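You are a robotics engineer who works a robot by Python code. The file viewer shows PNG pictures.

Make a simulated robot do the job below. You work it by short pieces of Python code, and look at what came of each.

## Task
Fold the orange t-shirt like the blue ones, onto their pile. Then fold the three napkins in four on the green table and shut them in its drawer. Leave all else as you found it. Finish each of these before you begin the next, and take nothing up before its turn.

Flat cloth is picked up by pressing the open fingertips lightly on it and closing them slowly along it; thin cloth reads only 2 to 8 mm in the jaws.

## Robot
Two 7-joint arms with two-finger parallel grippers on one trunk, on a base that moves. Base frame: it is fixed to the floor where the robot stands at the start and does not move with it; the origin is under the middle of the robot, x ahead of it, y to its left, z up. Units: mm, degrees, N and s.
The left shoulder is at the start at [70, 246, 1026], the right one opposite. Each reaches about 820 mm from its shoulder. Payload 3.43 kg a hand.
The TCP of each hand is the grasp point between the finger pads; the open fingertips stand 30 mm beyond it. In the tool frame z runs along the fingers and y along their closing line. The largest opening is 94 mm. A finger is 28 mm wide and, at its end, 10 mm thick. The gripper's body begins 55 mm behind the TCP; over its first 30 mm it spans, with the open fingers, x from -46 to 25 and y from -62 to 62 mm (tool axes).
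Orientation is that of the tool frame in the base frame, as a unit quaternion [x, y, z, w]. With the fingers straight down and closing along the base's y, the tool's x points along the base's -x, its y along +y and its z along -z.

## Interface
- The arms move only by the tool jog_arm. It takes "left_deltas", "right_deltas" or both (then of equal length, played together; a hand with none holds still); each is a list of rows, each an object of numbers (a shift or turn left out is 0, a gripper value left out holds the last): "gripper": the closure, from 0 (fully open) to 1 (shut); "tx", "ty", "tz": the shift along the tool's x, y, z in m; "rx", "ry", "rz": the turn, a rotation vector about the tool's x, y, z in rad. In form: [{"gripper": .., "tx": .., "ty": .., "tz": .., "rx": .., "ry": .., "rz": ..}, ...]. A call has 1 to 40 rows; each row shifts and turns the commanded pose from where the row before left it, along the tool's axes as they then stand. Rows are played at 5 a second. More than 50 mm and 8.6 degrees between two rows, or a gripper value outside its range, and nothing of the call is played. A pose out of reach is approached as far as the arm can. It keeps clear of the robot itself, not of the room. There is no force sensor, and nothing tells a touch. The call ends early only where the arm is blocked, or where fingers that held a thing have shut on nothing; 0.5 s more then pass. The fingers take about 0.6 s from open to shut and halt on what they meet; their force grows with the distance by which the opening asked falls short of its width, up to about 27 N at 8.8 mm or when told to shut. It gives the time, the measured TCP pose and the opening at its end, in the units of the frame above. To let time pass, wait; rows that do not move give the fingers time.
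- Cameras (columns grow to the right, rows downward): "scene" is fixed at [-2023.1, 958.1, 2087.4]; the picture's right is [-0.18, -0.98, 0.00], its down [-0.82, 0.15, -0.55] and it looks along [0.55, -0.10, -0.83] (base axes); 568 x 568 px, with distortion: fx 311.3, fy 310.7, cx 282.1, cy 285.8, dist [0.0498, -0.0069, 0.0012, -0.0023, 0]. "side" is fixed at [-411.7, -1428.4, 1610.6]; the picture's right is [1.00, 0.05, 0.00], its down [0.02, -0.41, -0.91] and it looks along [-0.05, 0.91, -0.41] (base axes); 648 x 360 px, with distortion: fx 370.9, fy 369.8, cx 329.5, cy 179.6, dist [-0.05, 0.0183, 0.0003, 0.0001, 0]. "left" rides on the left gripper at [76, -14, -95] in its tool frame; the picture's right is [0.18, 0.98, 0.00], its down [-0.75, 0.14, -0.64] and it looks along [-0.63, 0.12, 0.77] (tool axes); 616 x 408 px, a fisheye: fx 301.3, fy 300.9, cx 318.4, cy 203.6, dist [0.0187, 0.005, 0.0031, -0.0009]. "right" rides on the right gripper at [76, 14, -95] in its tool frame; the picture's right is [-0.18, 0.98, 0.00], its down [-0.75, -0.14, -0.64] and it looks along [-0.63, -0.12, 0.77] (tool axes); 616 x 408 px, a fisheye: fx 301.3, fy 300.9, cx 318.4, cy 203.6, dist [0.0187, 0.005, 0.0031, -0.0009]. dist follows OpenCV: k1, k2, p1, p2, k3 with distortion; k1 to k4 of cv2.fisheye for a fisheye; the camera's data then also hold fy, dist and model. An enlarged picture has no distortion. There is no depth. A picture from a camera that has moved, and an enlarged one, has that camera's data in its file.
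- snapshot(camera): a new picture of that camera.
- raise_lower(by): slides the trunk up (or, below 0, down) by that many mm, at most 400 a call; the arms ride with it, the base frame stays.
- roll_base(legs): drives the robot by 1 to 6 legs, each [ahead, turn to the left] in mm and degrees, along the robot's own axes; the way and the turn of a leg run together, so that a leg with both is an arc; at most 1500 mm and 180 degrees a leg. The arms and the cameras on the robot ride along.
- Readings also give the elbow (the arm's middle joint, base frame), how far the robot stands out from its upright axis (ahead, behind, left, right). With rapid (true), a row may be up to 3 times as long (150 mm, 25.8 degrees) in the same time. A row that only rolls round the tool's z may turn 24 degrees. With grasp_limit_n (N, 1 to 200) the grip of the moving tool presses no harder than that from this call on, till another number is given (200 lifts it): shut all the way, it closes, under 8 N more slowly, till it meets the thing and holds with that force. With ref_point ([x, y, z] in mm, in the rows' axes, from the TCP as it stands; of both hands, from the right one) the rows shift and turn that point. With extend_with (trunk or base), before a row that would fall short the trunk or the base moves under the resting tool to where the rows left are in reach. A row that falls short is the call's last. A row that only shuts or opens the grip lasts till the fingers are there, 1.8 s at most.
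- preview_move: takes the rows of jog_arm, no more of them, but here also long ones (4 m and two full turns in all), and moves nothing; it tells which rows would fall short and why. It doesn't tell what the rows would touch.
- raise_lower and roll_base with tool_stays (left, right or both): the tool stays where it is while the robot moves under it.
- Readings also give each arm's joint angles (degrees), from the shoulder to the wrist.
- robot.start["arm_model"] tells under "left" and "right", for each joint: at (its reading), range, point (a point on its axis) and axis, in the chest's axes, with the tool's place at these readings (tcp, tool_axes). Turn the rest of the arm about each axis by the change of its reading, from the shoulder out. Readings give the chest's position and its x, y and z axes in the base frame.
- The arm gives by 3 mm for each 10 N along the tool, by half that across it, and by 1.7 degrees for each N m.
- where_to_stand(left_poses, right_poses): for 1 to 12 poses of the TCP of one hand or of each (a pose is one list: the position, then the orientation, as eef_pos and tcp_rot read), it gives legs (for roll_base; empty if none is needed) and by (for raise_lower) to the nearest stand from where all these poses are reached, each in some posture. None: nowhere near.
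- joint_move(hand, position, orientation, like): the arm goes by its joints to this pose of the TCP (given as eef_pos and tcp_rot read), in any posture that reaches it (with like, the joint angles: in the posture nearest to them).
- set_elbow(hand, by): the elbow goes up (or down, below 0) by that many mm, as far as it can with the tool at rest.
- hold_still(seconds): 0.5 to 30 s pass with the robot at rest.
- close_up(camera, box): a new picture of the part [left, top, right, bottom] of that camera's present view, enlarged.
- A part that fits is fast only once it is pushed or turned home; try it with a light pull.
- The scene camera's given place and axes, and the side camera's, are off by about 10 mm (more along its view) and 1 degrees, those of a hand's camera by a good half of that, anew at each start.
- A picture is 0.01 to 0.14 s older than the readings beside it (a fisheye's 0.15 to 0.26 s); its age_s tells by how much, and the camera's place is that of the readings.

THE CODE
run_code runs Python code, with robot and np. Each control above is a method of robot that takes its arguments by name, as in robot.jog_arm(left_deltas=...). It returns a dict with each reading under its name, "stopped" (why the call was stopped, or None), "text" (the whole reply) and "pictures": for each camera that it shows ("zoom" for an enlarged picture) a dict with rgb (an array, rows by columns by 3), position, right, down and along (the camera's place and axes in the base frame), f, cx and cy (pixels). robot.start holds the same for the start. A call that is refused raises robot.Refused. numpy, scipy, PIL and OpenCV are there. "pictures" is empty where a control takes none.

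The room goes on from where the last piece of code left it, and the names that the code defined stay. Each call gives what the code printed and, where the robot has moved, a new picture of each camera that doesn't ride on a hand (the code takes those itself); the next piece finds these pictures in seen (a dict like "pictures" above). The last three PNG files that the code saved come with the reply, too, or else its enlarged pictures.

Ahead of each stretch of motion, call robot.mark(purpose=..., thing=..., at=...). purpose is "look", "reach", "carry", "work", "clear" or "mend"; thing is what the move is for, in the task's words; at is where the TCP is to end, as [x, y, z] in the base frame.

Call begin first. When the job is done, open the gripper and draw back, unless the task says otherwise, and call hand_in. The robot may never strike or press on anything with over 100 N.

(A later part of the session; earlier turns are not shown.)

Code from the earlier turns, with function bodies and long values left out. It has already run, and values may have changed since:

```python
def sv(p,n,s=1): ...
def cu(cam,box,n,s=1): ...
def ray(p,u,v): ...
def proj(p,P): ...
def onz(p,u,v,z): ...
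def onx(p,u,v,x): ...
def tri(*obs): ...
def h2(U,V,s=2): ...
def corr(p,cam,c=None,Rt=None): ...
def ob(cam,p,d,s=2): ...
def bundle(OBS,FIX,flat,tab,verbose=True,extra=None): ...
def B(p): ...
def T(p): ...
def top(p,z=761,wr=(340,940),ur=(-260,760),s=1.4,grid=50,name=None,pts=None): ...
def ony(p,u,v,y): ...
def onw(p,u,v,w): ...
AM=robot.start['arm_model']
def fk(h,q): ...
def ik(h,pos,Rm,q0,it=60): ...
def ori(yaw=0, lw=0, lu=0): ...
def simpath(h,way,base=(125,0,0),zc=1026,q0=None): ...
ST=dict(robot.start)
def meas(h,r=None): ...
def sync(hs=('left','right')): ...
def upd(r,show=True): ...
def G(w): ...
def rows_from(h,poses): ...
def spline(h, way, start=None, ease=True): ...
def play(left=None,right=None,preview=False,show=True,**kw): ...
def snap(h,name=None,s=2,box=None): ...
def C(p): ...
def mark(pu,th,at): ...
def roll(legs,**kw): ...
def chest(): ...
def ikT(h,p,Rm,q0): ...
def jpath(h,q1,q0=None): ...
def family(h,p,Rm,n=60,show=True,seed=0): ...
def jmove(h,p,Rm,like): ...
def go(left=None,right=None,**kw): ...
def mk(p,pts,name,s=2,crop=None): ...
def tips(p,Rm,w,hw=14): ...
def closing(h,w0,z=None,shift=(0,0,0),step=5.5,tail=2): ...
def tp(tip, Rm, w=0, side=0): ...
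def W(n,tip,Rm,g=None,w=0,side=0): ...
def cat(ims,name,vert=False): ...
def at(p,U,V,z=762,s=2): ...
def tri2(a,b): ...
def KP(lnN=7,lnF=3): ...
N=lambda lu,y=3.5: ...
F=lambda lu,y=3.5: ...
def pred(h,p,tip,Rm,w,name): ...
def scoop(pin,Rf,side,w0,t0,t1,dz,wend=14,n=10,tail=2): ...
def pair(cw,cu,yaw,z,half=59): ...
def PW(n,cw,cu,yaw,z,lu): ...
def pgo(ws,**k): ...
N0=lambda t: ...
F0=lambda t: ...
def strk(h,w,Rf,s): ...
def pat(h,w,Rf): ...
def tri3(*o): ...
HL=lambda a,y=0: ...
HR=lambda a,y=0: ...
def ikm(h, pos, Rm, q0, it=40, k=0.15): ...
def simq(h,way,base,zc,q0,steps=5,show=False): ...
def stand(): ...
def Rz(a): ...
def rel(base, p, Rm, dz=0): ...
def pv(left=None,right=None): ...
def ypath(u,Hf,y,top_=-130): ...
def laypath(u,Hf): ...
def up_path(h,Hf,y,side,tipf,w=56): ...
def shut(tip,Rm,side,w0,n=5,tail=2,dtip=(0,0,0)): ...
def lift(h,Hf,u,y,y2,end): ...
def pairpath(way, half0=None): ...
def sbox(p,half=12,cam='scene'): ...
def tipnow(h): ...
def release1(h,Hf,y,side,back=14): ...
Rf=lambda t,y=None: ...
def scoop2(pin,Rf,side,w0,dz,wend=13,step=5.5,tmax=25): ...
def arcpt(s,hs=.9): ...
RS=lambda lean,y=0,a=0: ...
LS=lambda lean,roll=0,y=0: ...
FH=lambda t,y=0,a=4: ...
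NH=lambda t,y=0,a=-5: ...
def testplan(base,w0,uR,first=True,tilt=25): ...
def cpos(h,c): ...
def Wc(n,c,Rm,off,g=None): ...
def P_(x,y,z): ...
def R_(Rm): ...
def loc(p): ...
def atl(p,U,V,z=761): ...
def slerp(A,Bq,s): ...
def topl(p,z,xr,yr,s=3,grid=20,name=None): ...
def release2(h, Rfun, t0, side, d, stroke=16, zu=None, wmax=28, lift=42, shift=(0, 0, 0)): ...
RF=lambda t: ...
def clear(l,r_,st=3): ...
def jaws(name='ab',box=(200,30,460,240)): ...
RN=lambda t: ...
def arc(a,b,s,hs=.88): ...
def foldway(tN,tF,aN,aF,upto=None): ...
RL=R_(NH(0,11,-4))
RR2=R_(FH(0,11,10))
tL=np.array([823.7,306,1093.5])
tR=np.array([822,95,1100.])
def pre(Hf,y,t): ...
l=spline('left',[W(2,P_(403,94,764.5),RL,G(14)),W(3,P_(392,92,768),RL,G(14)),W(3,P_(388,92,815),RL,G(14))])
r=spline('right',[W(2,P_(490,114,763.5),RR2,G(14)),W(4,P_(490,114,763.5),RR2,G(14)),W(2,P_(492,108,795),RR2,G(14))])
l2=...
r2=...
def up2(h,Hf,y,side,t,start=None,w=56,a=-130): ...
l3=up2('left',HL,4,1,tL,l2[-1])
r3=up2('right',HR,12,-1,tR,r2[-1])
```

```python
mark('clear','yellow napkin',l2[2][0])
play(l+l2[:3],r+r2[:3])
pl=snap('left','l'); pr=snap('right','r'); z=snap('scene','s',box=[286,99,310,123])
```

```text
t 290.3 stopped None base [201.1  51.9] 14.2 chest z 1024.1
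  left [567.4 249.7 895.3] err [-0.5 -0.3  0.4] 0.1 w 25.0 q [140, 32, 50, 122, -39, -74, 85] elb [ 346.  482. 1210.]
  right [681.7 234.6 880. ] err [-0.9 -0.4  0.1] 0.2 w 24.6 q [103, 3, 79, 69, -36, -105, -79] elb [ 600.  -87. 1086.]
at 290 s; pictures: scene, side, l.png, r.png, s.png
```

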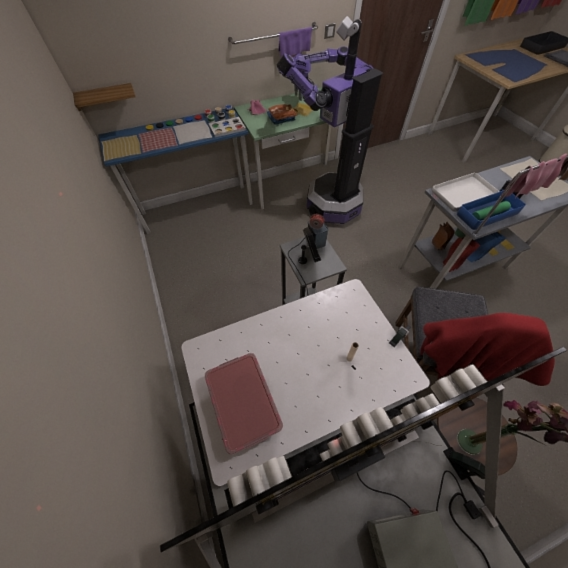

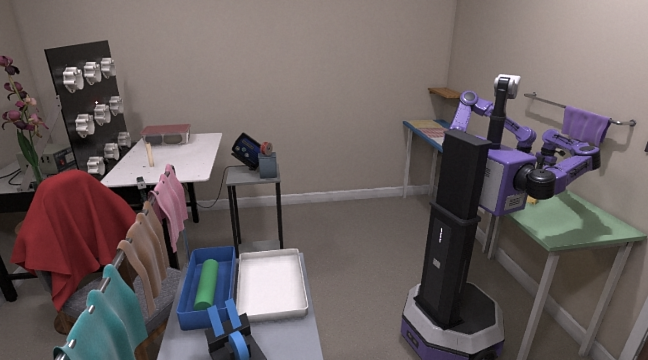

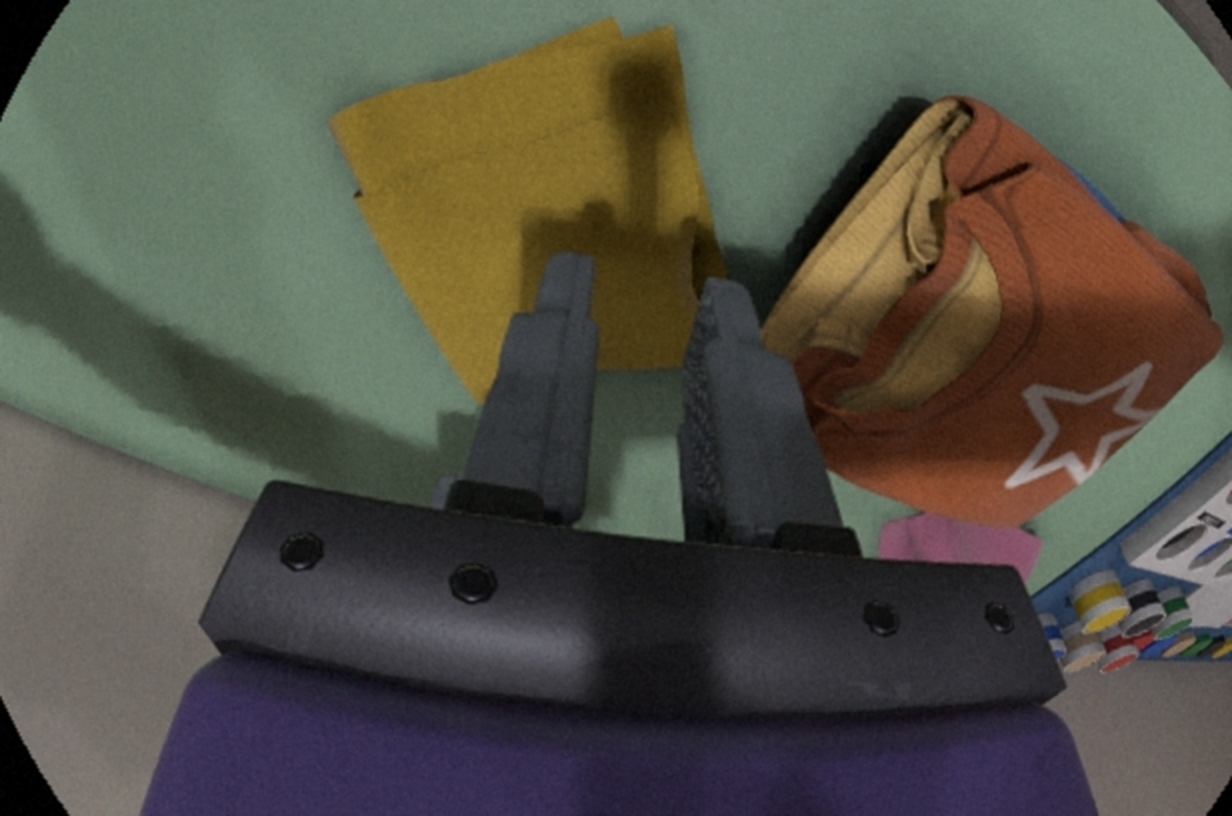

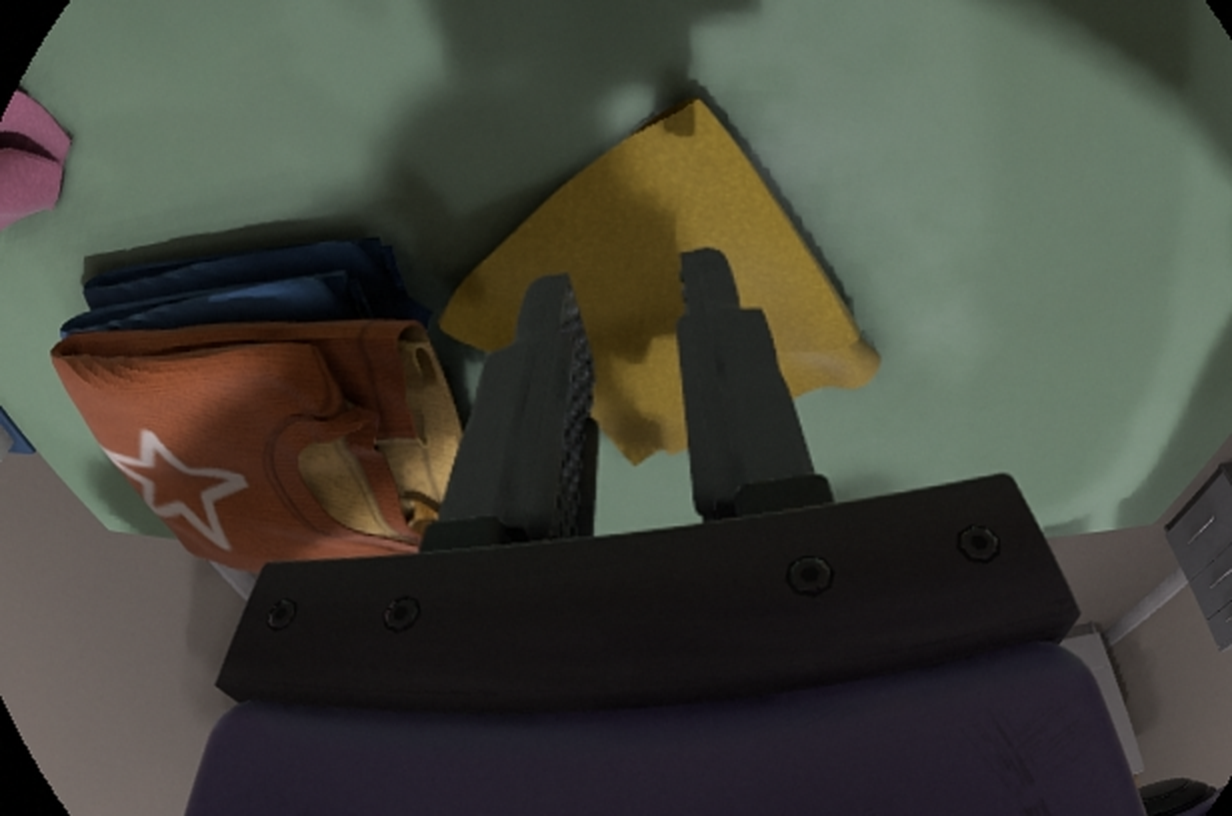

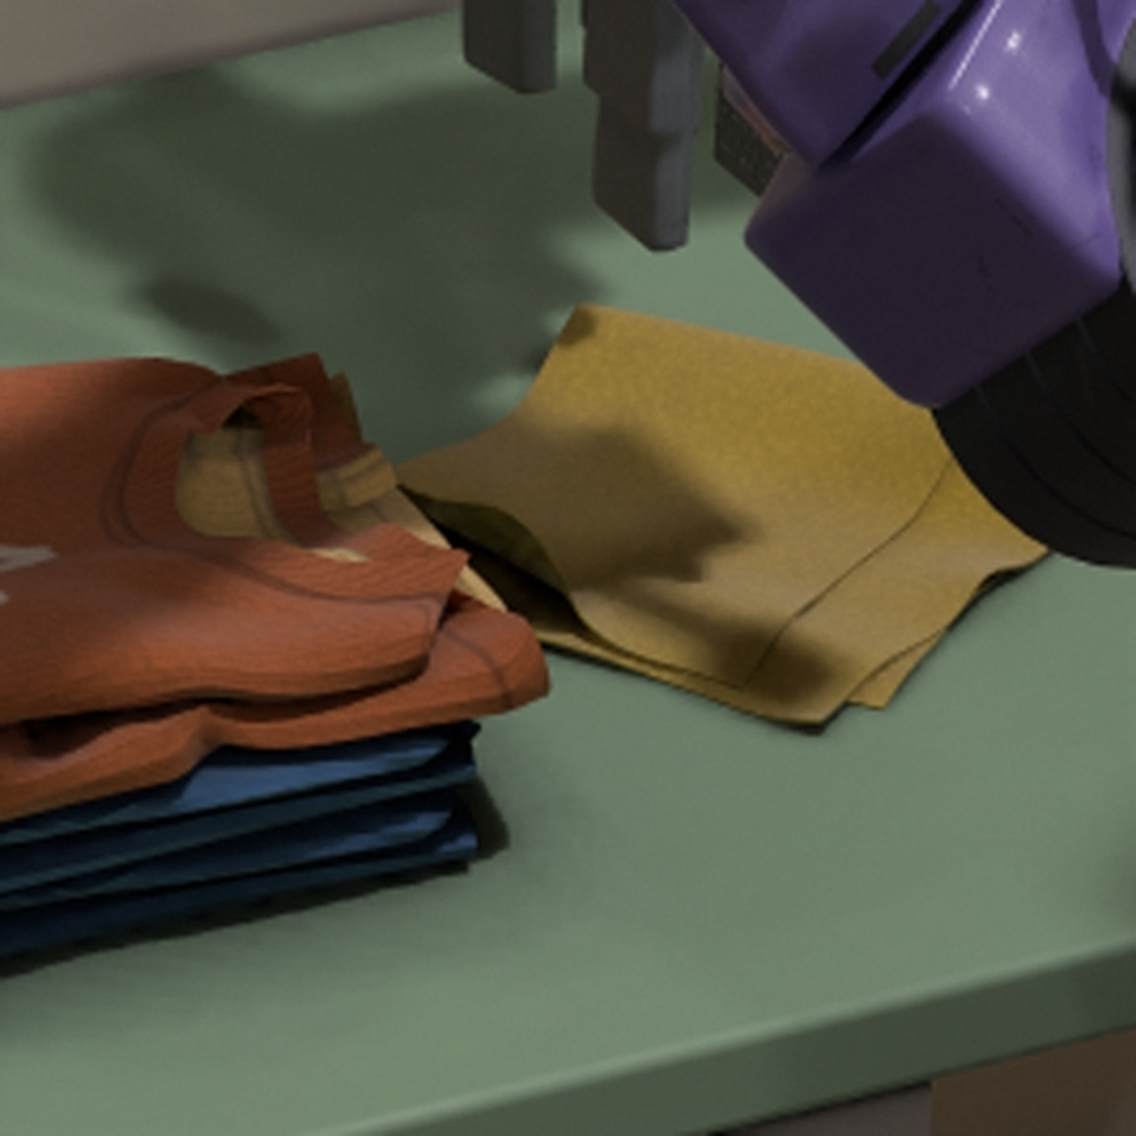

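```python
Y1=(pl,pr)
print([at(pl,*x,765).round(0) for x in((330,122),(613,16),(673,27))],[at(pr,*x,768).round(0) for x in((697,98),(440,322),(880,365),(636,464))])
mark('reach','purple napkin',l2[-1][0])
go(l2[3:],r2[3:])
pl=snap('left','l'); pr=snap('right','r'); z=snap('scene','s',box=[262,15,332,85])
```

```text
[array([589., 124., 765.]), array([520., 218., 765.]), array([516., 238., 765.])] [array([709., 214., 768.]), array([617., 320., 768.]), array([590., 122., 768.]), array([521., 237., 768.])]
t 295.0 stopped None base [201.1  51.9] 14.2 chest z 1024.2
  left [ 726.   298.1 1020. ] err [-0.5 -1.1  0.3] 0.5 w 56.0 q [132, 35, 40, 127, -164, -87, 68] elb [ 363.  503. 1172.]
  right [ 725.9   73.7 1025.7] err [-0.8 -1.  -0.5] 0.3 w 55.7 q [132, 29, 47, 135, -135, -115, 75] elb [ 560. -239. 1187.]
at 295 s; pictures: scene, side, l.png, r.png, s.png
```

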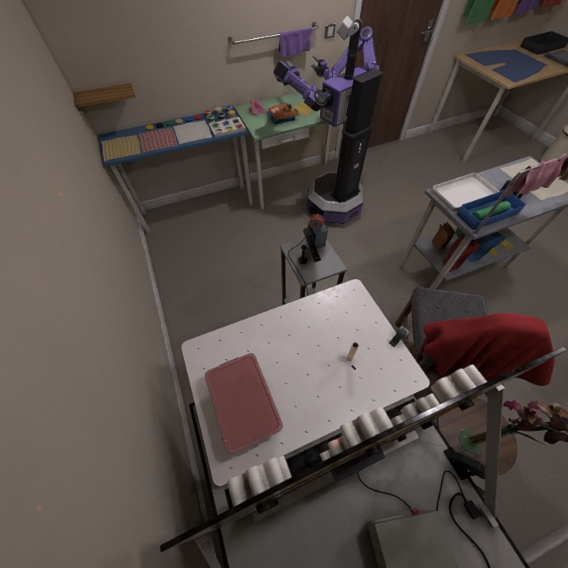

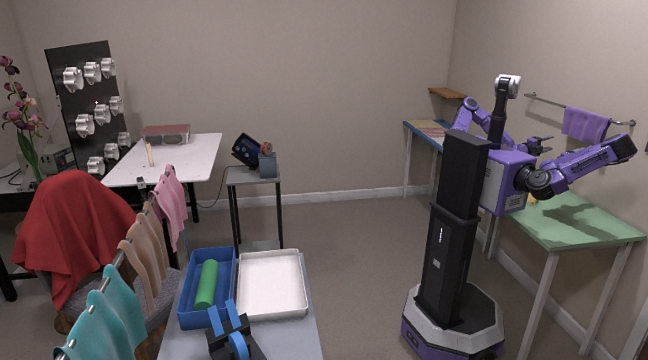

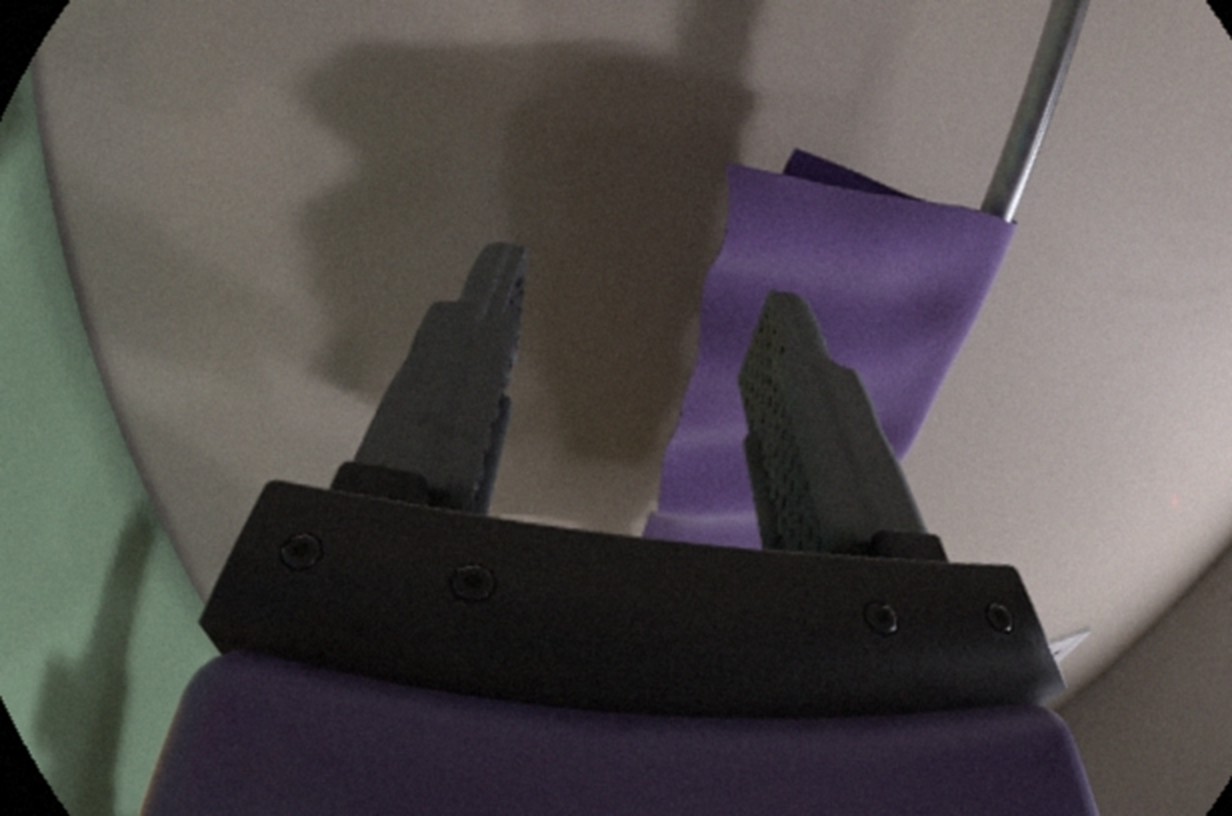

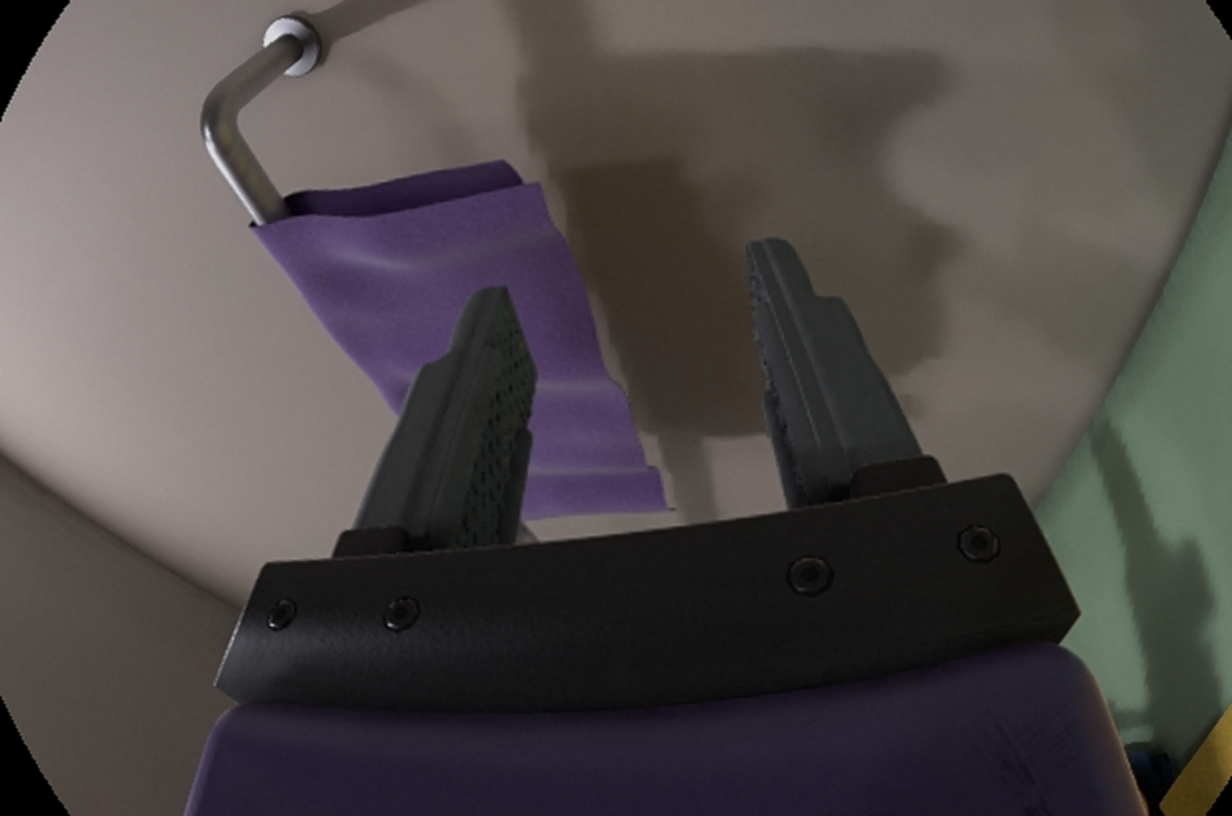

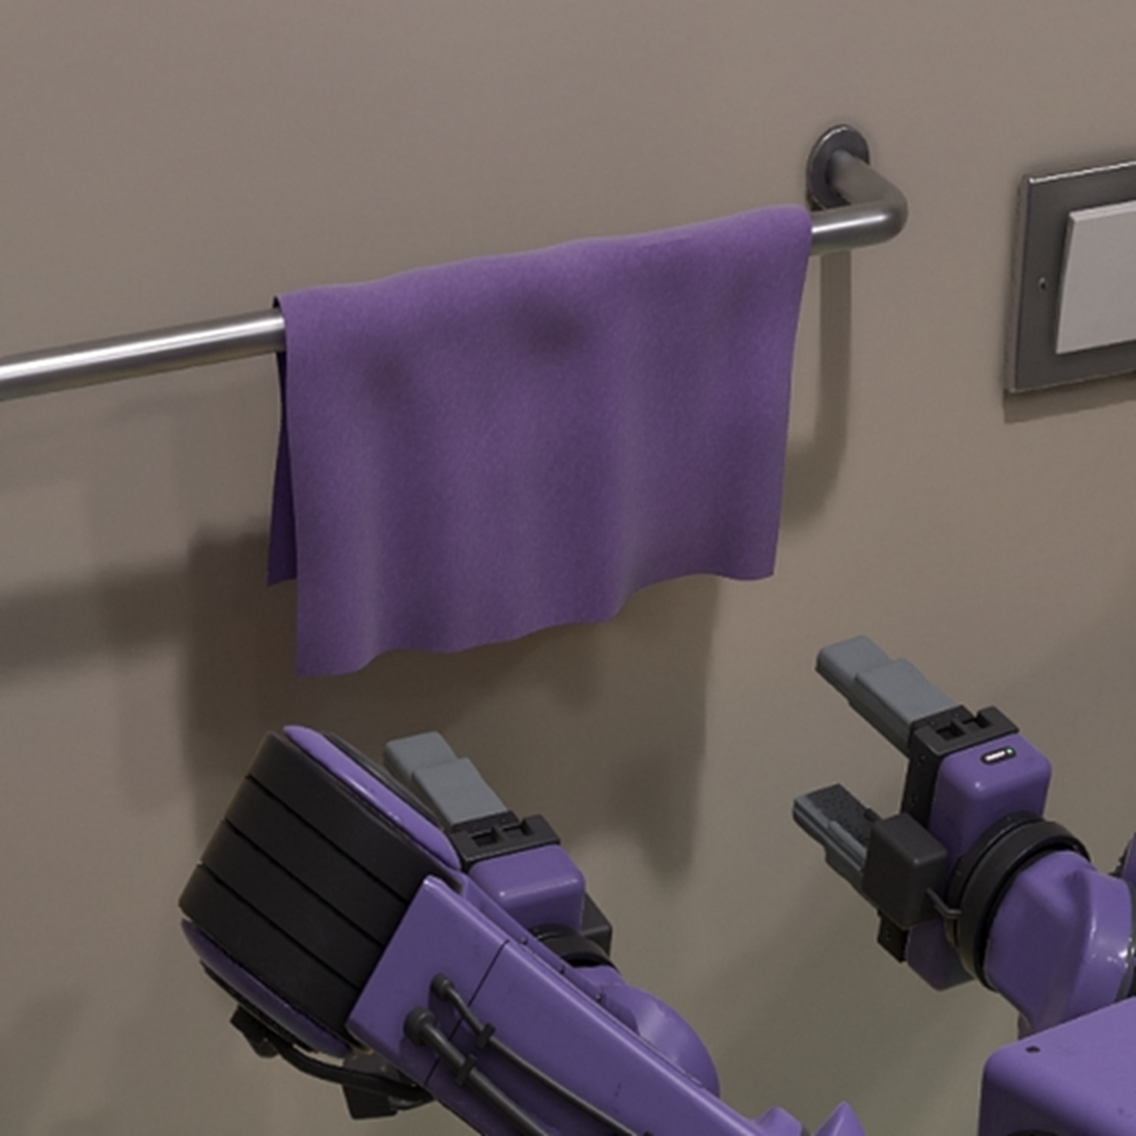

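```python
print('left corner',tri2((pl,728,165),(pr,674,509)),tri2((pl,728,165),(z,297,676)))
print('right corner',tri2((pr,540,182),(z,774,575)))
print('back left',tri2((pl,796,148),(z,268,585)))
zs=snap('side','d',box=[555,98,615,152])
a=snap('left','l',box=[300,60,420,280]); b=snap('right','r',box=[230,60,350,280])
```

```text
left corner (array([ 825.7,  324.8, 1067.7]), [2.7, 2.7]) (array([ 824.6,  323.7, 1065. ]), [1.7, 1.7])
right corner (array([ 818.4,   77.3, 1071.3]), [0.6, 0.6])
back left (array([ 841.1,  331.3, 1097.1]), [2.2, 2.2])
at 295 s; pictures: d.png, l.png, r.png
```

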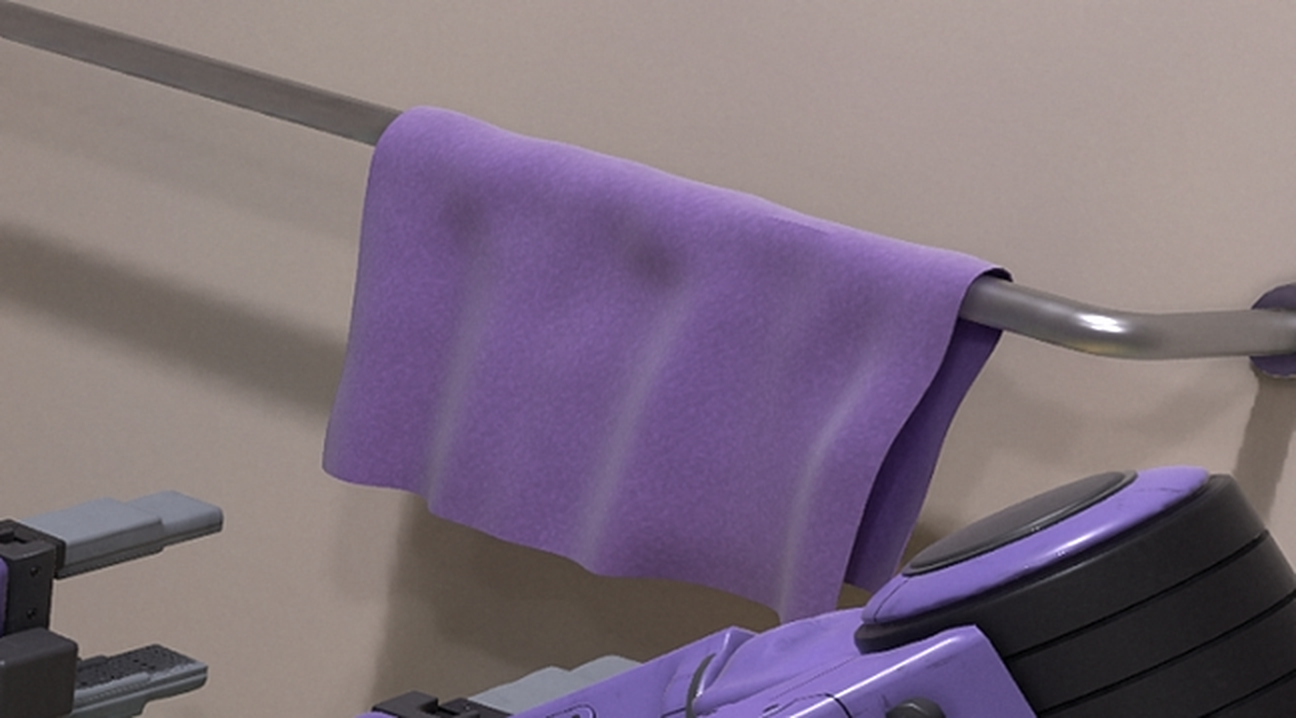

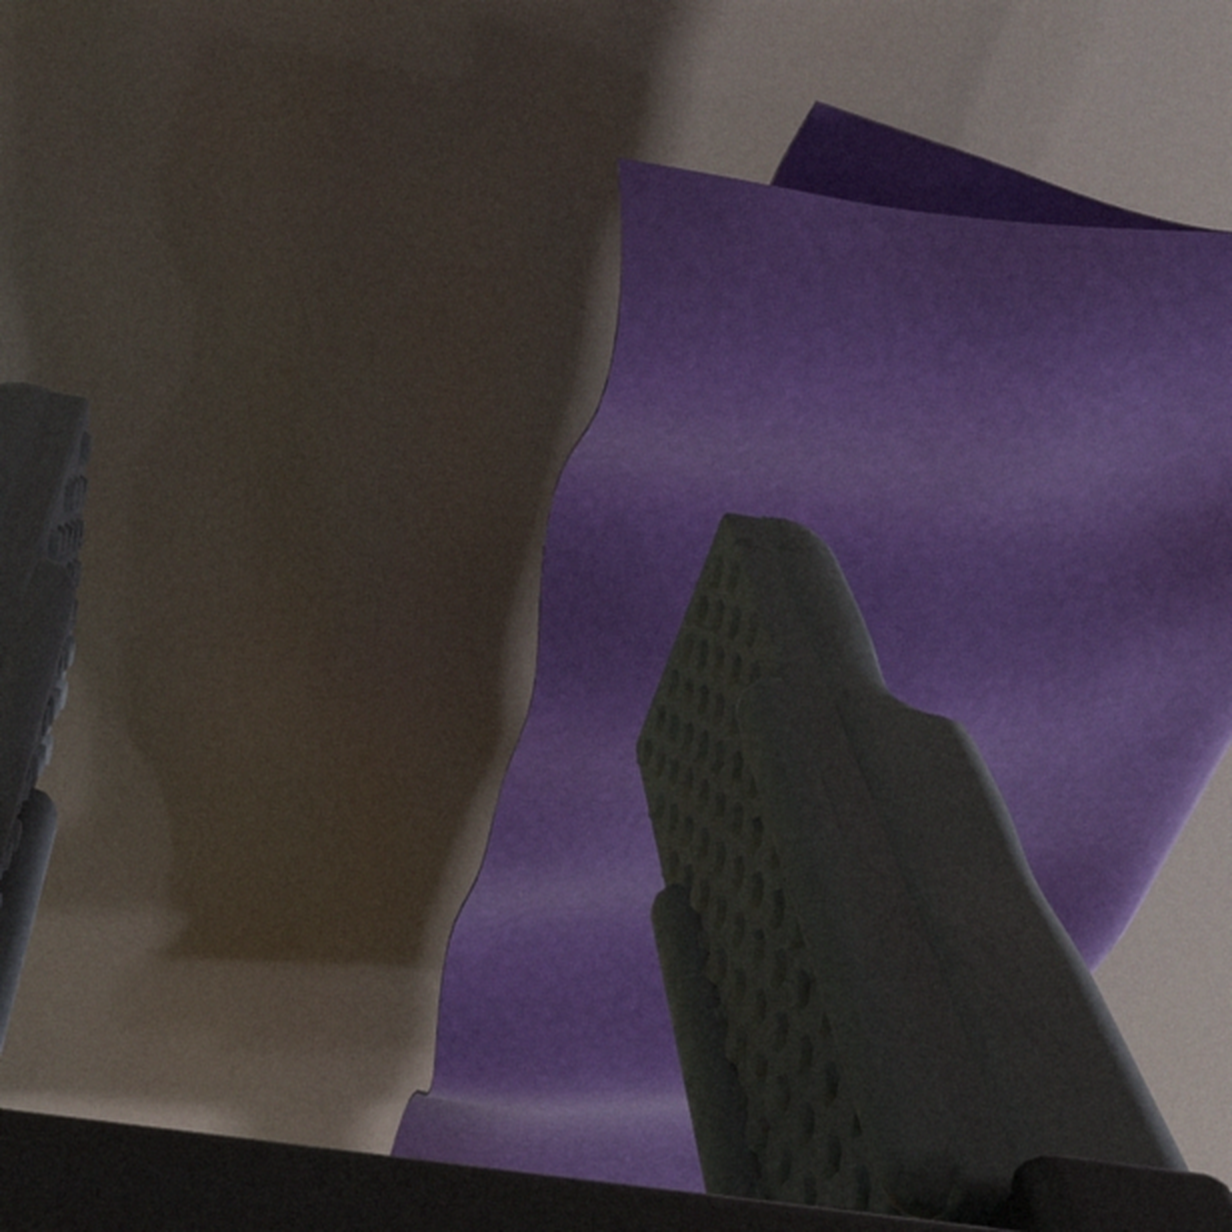

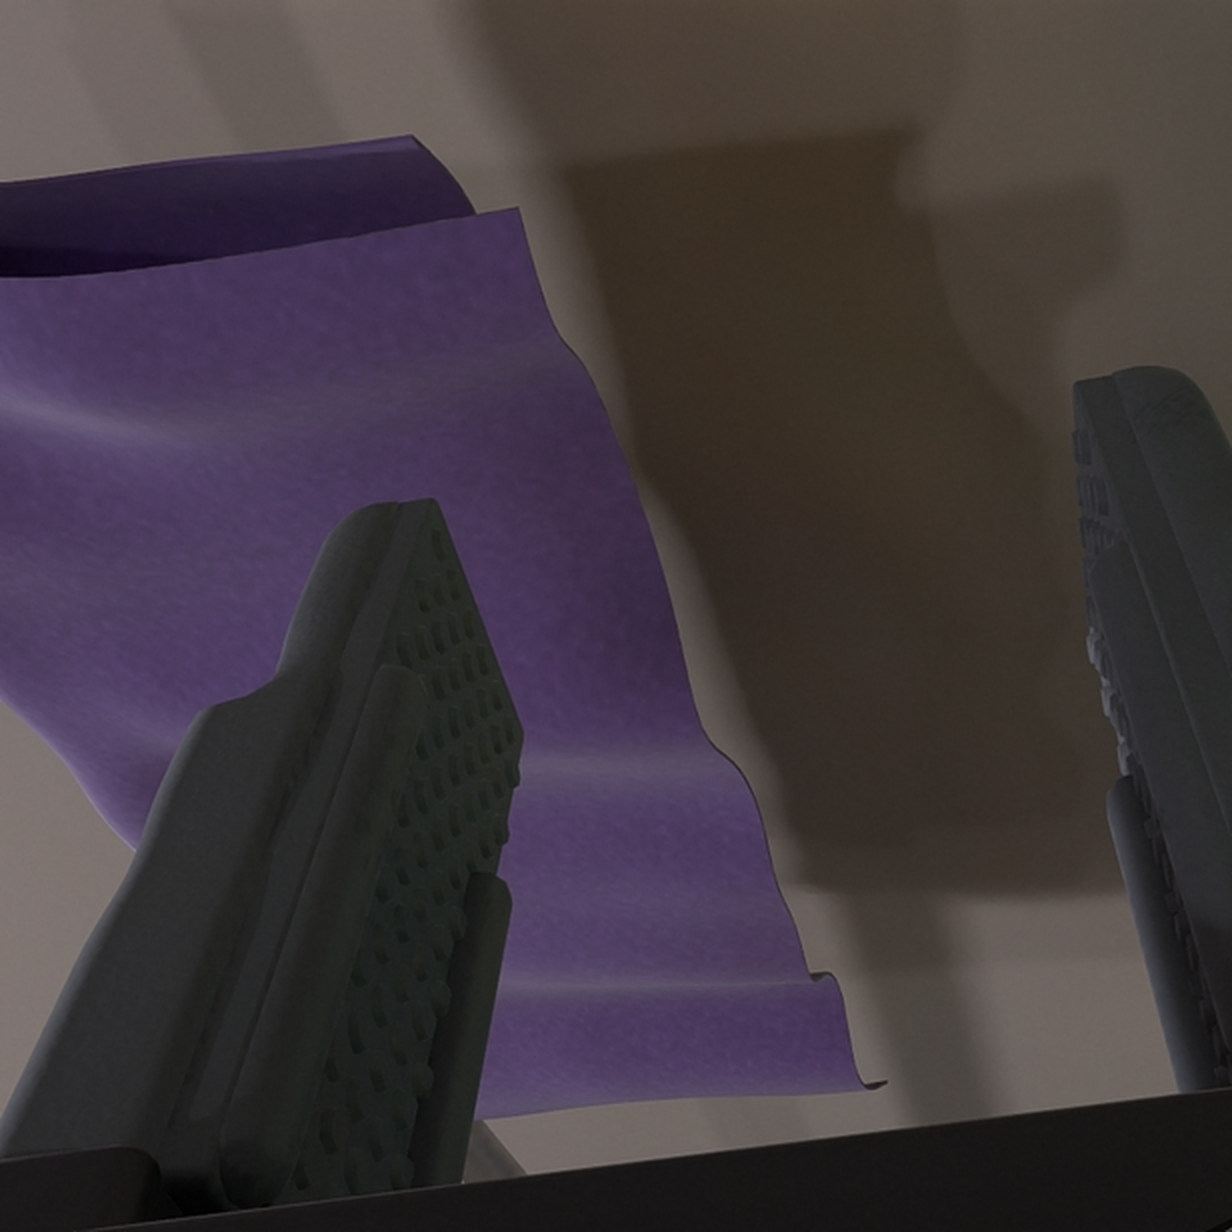

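```python
def curve_match(pa,ca,pb,cb):
    cb=np.array(cb,float); s=np.linspace(0,len(cb)-1,200); cb=np.stack([np.interp(s,np.arange(len(cb)),cb[:,k]) for k in(0,1)],1)
    out=[]
    for x in ca:
        rs=[tri2((pa,*x),(pb,*y)) for y in cb]; i=np.argmin([q[1][0] for q in rs]); out.append((rs[i][0].tolist(),rs[i][1][0]))
    return out
sc=[(297,676),(315,675),(335,673),(355,668),(370,658),(385,652),(410,651),(445,652)]
for q in curve_match(a,[(619,157),(622,230),(619,310),(608,380),(590,428),(562,470),(548,520)],z,sc): print(q)
sc=[(774,575),(760,579),(740,579),(722,576),(700,573),(680,576),(650,585),(630,597)]
for q in curve_match(b,[(518,207),(528,250),(545,310),(560,340),(585,370),(612,425),(640,495)],z,sc): print(q)
print([onw(C(a),*h2(*x,2),822).round(1) for x in((619,157),(622,230),(619,310),(608,380))])
print([onw(C(b),*h2(*x,2),820).round(1) for x in((518,207),(528,250),(545,310),(560,340))])
for ang in(-138,-145):
    l3=up2('left',HL,4,1,tL,a=ang); r3=up2('right',HR,12,-1,tR,a=ang)
    print(ang,pv(l3,r3)['text'][:400])
    for h,x in(('left',l3),('right',r3)): simq(h,[(q[0],q[1]) for q in x[4::4]],stand(),1025,ST[h+'_joint angles'],5,True)
```

```text
([825.1, 323.9, 1064.7], 2.1)
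([822.0, 318.1, 1065.7], 0.1)
([817.8, 309.4, 1066.4], 0.0)
([816.3, 300.6, 1066.9], 0.0)
([818.3, 293.2, 1067.0], 0.1)
([824.0, 284.3, 1067.0], 0.0)
([825.5, 275.9, 1067.5], 0.0)
([818.5, 77.3, 1071.2], 0.6)
([816.1, 81.4, 1071.5], 0.0)
([815.4, 89.8, 1072.0], 0.0)
([817.1, 95.6, 1072.3], 0.0)
([823.0, 105.0, 1073.2], 0.0)
([827.2, 118.0, 1074.3], 0.0)
([826.9, 131.6, 1073.9], 0.0)
[array([ 822. ,  326.6, 1062.8]), array([ 822. ,  318.1, 1065.7]), array([ 822. ,  308.1, 1068.2]), array([ 822. ,  298.6, 1069.3])]
[array([ 820. ,   77.9, 1072.4]), array([ 820. ,   83.9, 1073.3]), array([ 820. ,   92.8, 1074.1]), array([ 820. ,   97.6, 1073.7])]
-138 every row is in reach
left [ 792.  304. 1021.] err 0.0 [ 124.   -1.   18.   96. -143. -128.  122.] marg 21.0 5 elbow [ 460.  354. 1164.] wrist [651. 294. 894.]
left [ 824.  306. 1052.] err 0.2 [ 122.   -4.   17.   85. -145. -124.  122.] marg 19.0 2 elbow [ 468.  343. 1152.] wrist [698. 297. 911.]
right [ 791.   88. 1028.] err 0.2 [ 121.   13.   33.  108. -140. -143.  107.] marg 21.0 6 elbow [ 591. -156. 1152.] wrist [653.  59. 901.]
right [ 823.   95. 1059.] err 0.2 [ 123.    7.   29.   99. -139. -139.  111.] marg 25.0 5 elbow [ 583. -130. 1163.] wrist [698.  69. 918.]
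-145 every row is in reach
left [ 801.  304. 1018.] err 0.2 [ 118.   -2.   19.   88. -142. -135.  126.] marg 21.0 2 elbow [ 474.  356. 1135.] wrist [677. 296. 875.]
left [ 829.  306. 1053.] err 0.2 [ 116.   -5.   17.   76. -143. -131.  126.] marg 18.0 2 elbow [ 479.  343. 1126.] wrist [721. 299. 897.]
right [ 800.   90. 1025.] err 0.2 [ 116.   13.   34.  101. -143. -149.  111.] marg 15.0 6 elbow [ 601. -152. 1127.] wrist [678.  64. 881.]
right [ 828.   96. 1059.] err 0.2 [ 118.    8.   30.   92. -141. -146.  115.] marg 18.0 6 elbow [ 593. -128. 1140.] wrist [721.  73. 904.]
at 295 s; pictures: scene, side
```

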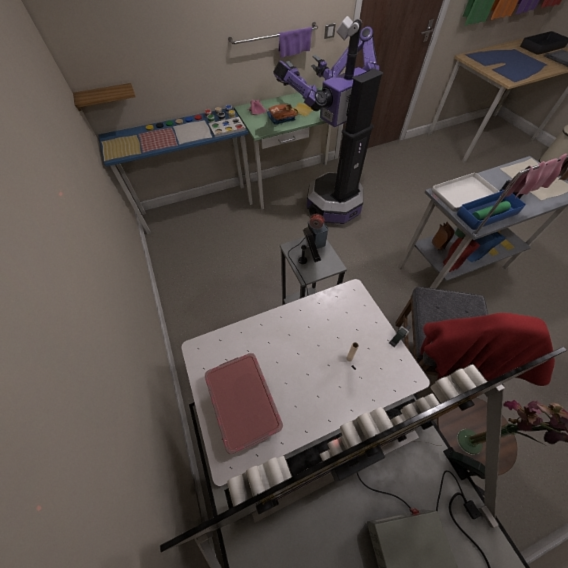

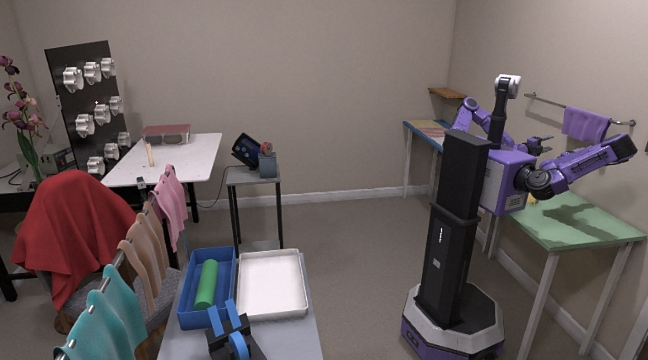

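```python
tL=np.array([815,307,1096.]); tR=np.array([814,93,1101.5]); AN=-140
def up3(h,Hf,y,side,t):
    return spline(h,[W(5,t+[-30,0,-17],Hf(-122,y),w=56,side=side),W(5,t,Hf(AN,y),w=56,side=side)])
l3=up3('left',HL,2,1,tL); r3=up3('right',HR,6,-1,tR)
mark('reach','purple napkin',l3[-1][0])
go(l3,r3)
pl=snap('left','l'); pr=snap('right','r'); z=snap('side','d',box=[555,98,615,152])
```

```text
t 297.6 stopped None base [201.2  51.9] 14.2 chest z 1023.0
  left [ 816.5  306.4 1055.2] err [-0.7 -0.7  0.2] 0.2 w 56.0 q [117, 7, 28, 85, -162, -122, 113] elb [ 462.  396. 1133.]
  right [ 815.7   92.7 1060.8] err [-0.5 -0.5  0.3] 0.1 w 55.7 q [116, 16, 40, 98, -149, -141, 97] elb [ 600. -163. 1127.]
at 298 s; pictures: scene, side, l.png, r.png, d.png
```

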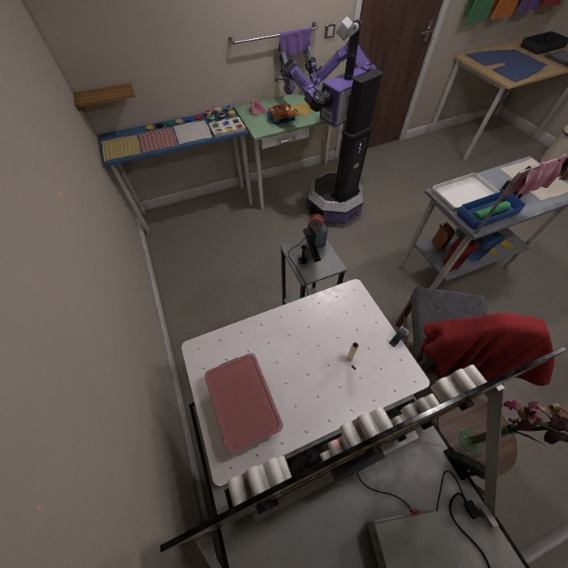

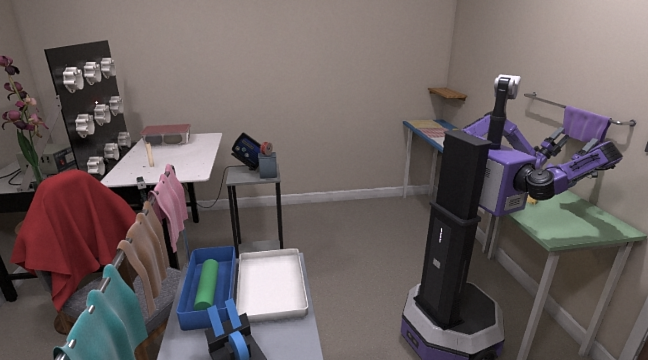

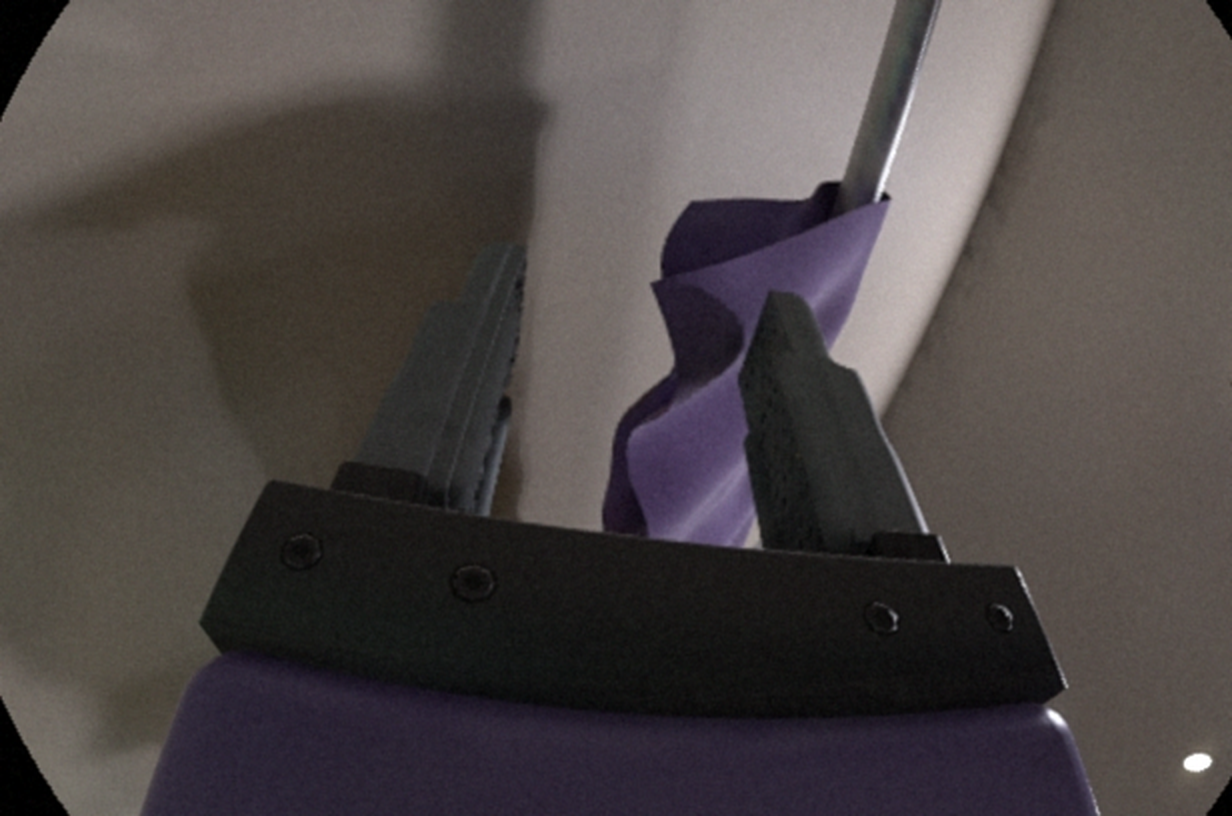

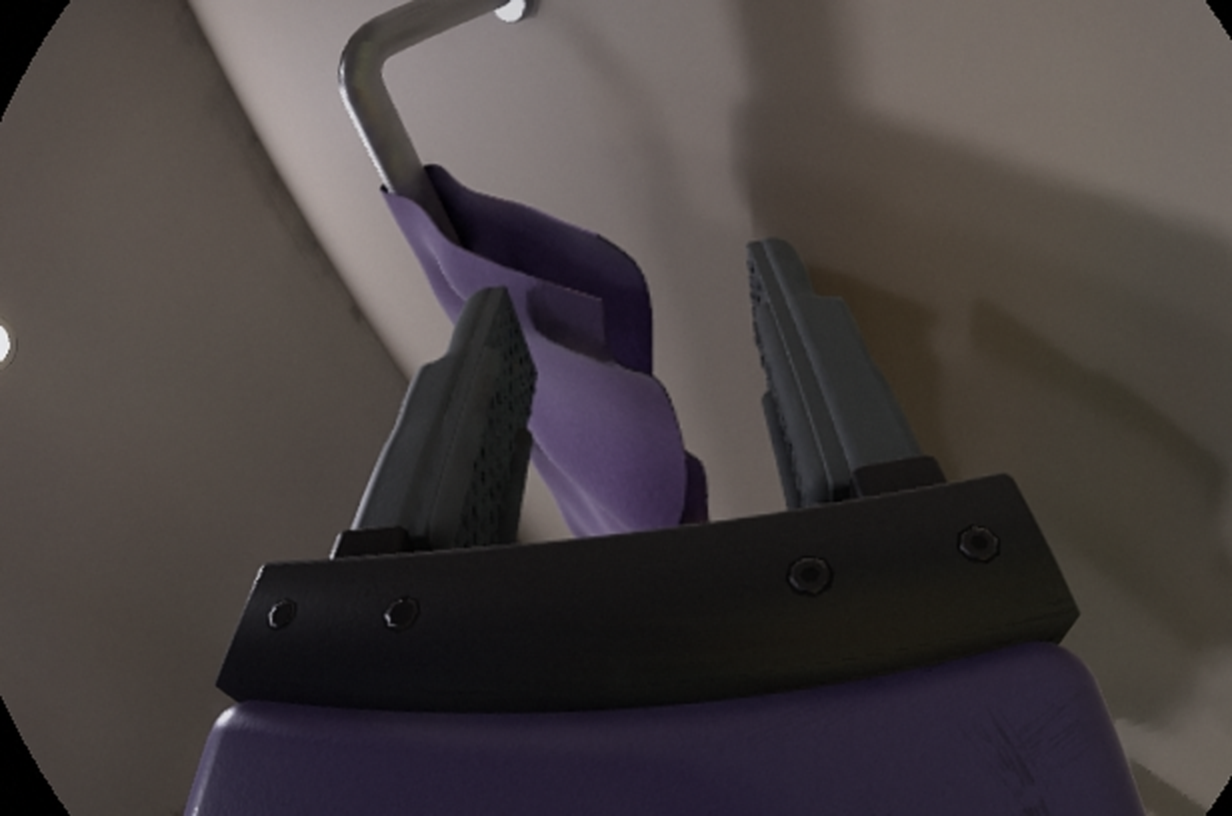

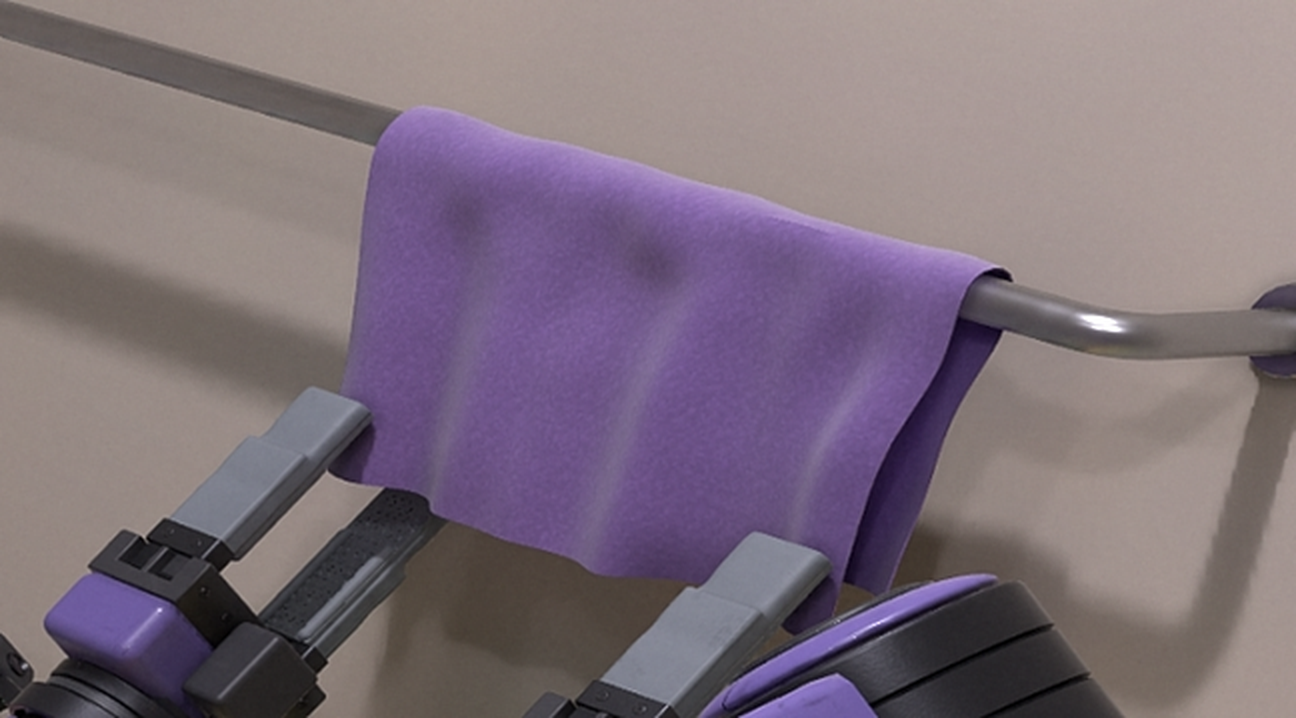

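```python
def intool(h,q):
    p,Rm=meas(h); return (Rm.T@(np.array(q)-p)).round(1)
q,e=tri2((pl,651,283),(a,619,157)); print(q,e,intool('left',q))
q,e=tri2((pr,601,298),(b,518,207)); print(q,e,intool('right',q))
el=[(651,283),(660,310),(670,340),(675,365),(668,385),(650,405),(633,430),(629,460)]
for q,e in curve_match(a,[(622,230),(619,310),(608,380),(590,428)],pl,el): print(q,e,intool('left',q))
er=[(601,298),(604,320),(605,345),(613,360),(635,370),(655,378),(670,400),(682,440)]
for q,e in curve_match(b,[(528,250),(545,310),(560,340),(585,370)],pr,er): print(q,e,intool('right',q))
```

```text
[ 826.   325.2 1064. ] [0.6, 0.6] [18.5 -2.2 13.2]
[ 822.3   78.9 1073.6] [0.3, 0.3] [14.4 -4.3 13.1]
[823.8, 317.6, 1066.4] 0.0 [11.   1.3 13.5]
[818.6, 309.1, 1066.8] 0.0 [ 2.7  5.7 10.3]
[819.8, 299.4, 1068.4] 0.1 [-7.1  6.1 12.1]
[823.5, 291.0, 1069.2] 0.0 [-15.6   4.   14.9]
[821.0, 84.5, 1073.8] 0.0 [ 8.7 -5.  12.8]
[819.8, 92.7, 1074.0] 0.0 [ 0.4 -5.3 12.7]
[823.7, 100.2, 1075.4] 0.0 [-6.6 -2.7 16.8]
[830.4, 110.3, 1076.6] 0.0 [-16.    2.5  22.7]
at 298 s; pictures: none, as the robot has not moved
```

```python
l=shut(tL,HL(AN,2),1,56,6,2,(2.5,0,1.5)); r=shut(tR,HR(AN,6),-1,56,6,2,(4,0,3))
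mark('reach','purple napkin',l[-1][0])
go(l,r)
ja,jb=jaws(); z=snap('side','d',box=[555,98,615,152])
```

```text
t 299.2 stopped None base [201.2  51.9] 14.2 chest z 1023.7
  left [ 798.3  305.4 1074.2] err [-0.7 -0.9  0.3] 0.3 w 1.9 q [125, 3, 22, 92, -151, -127, 120] elb [ 451.  373. 1168.]
  right [ 798.6   90.4 1081.2] err [-0.9 -0.7  0.3] 0.1 w 1.9 q [120, 17, 41, 103, -148, -142, 96] elb [ 594. -173. 1143.]
at 299 s; pictures: scene, side, ab.png, d.png
```

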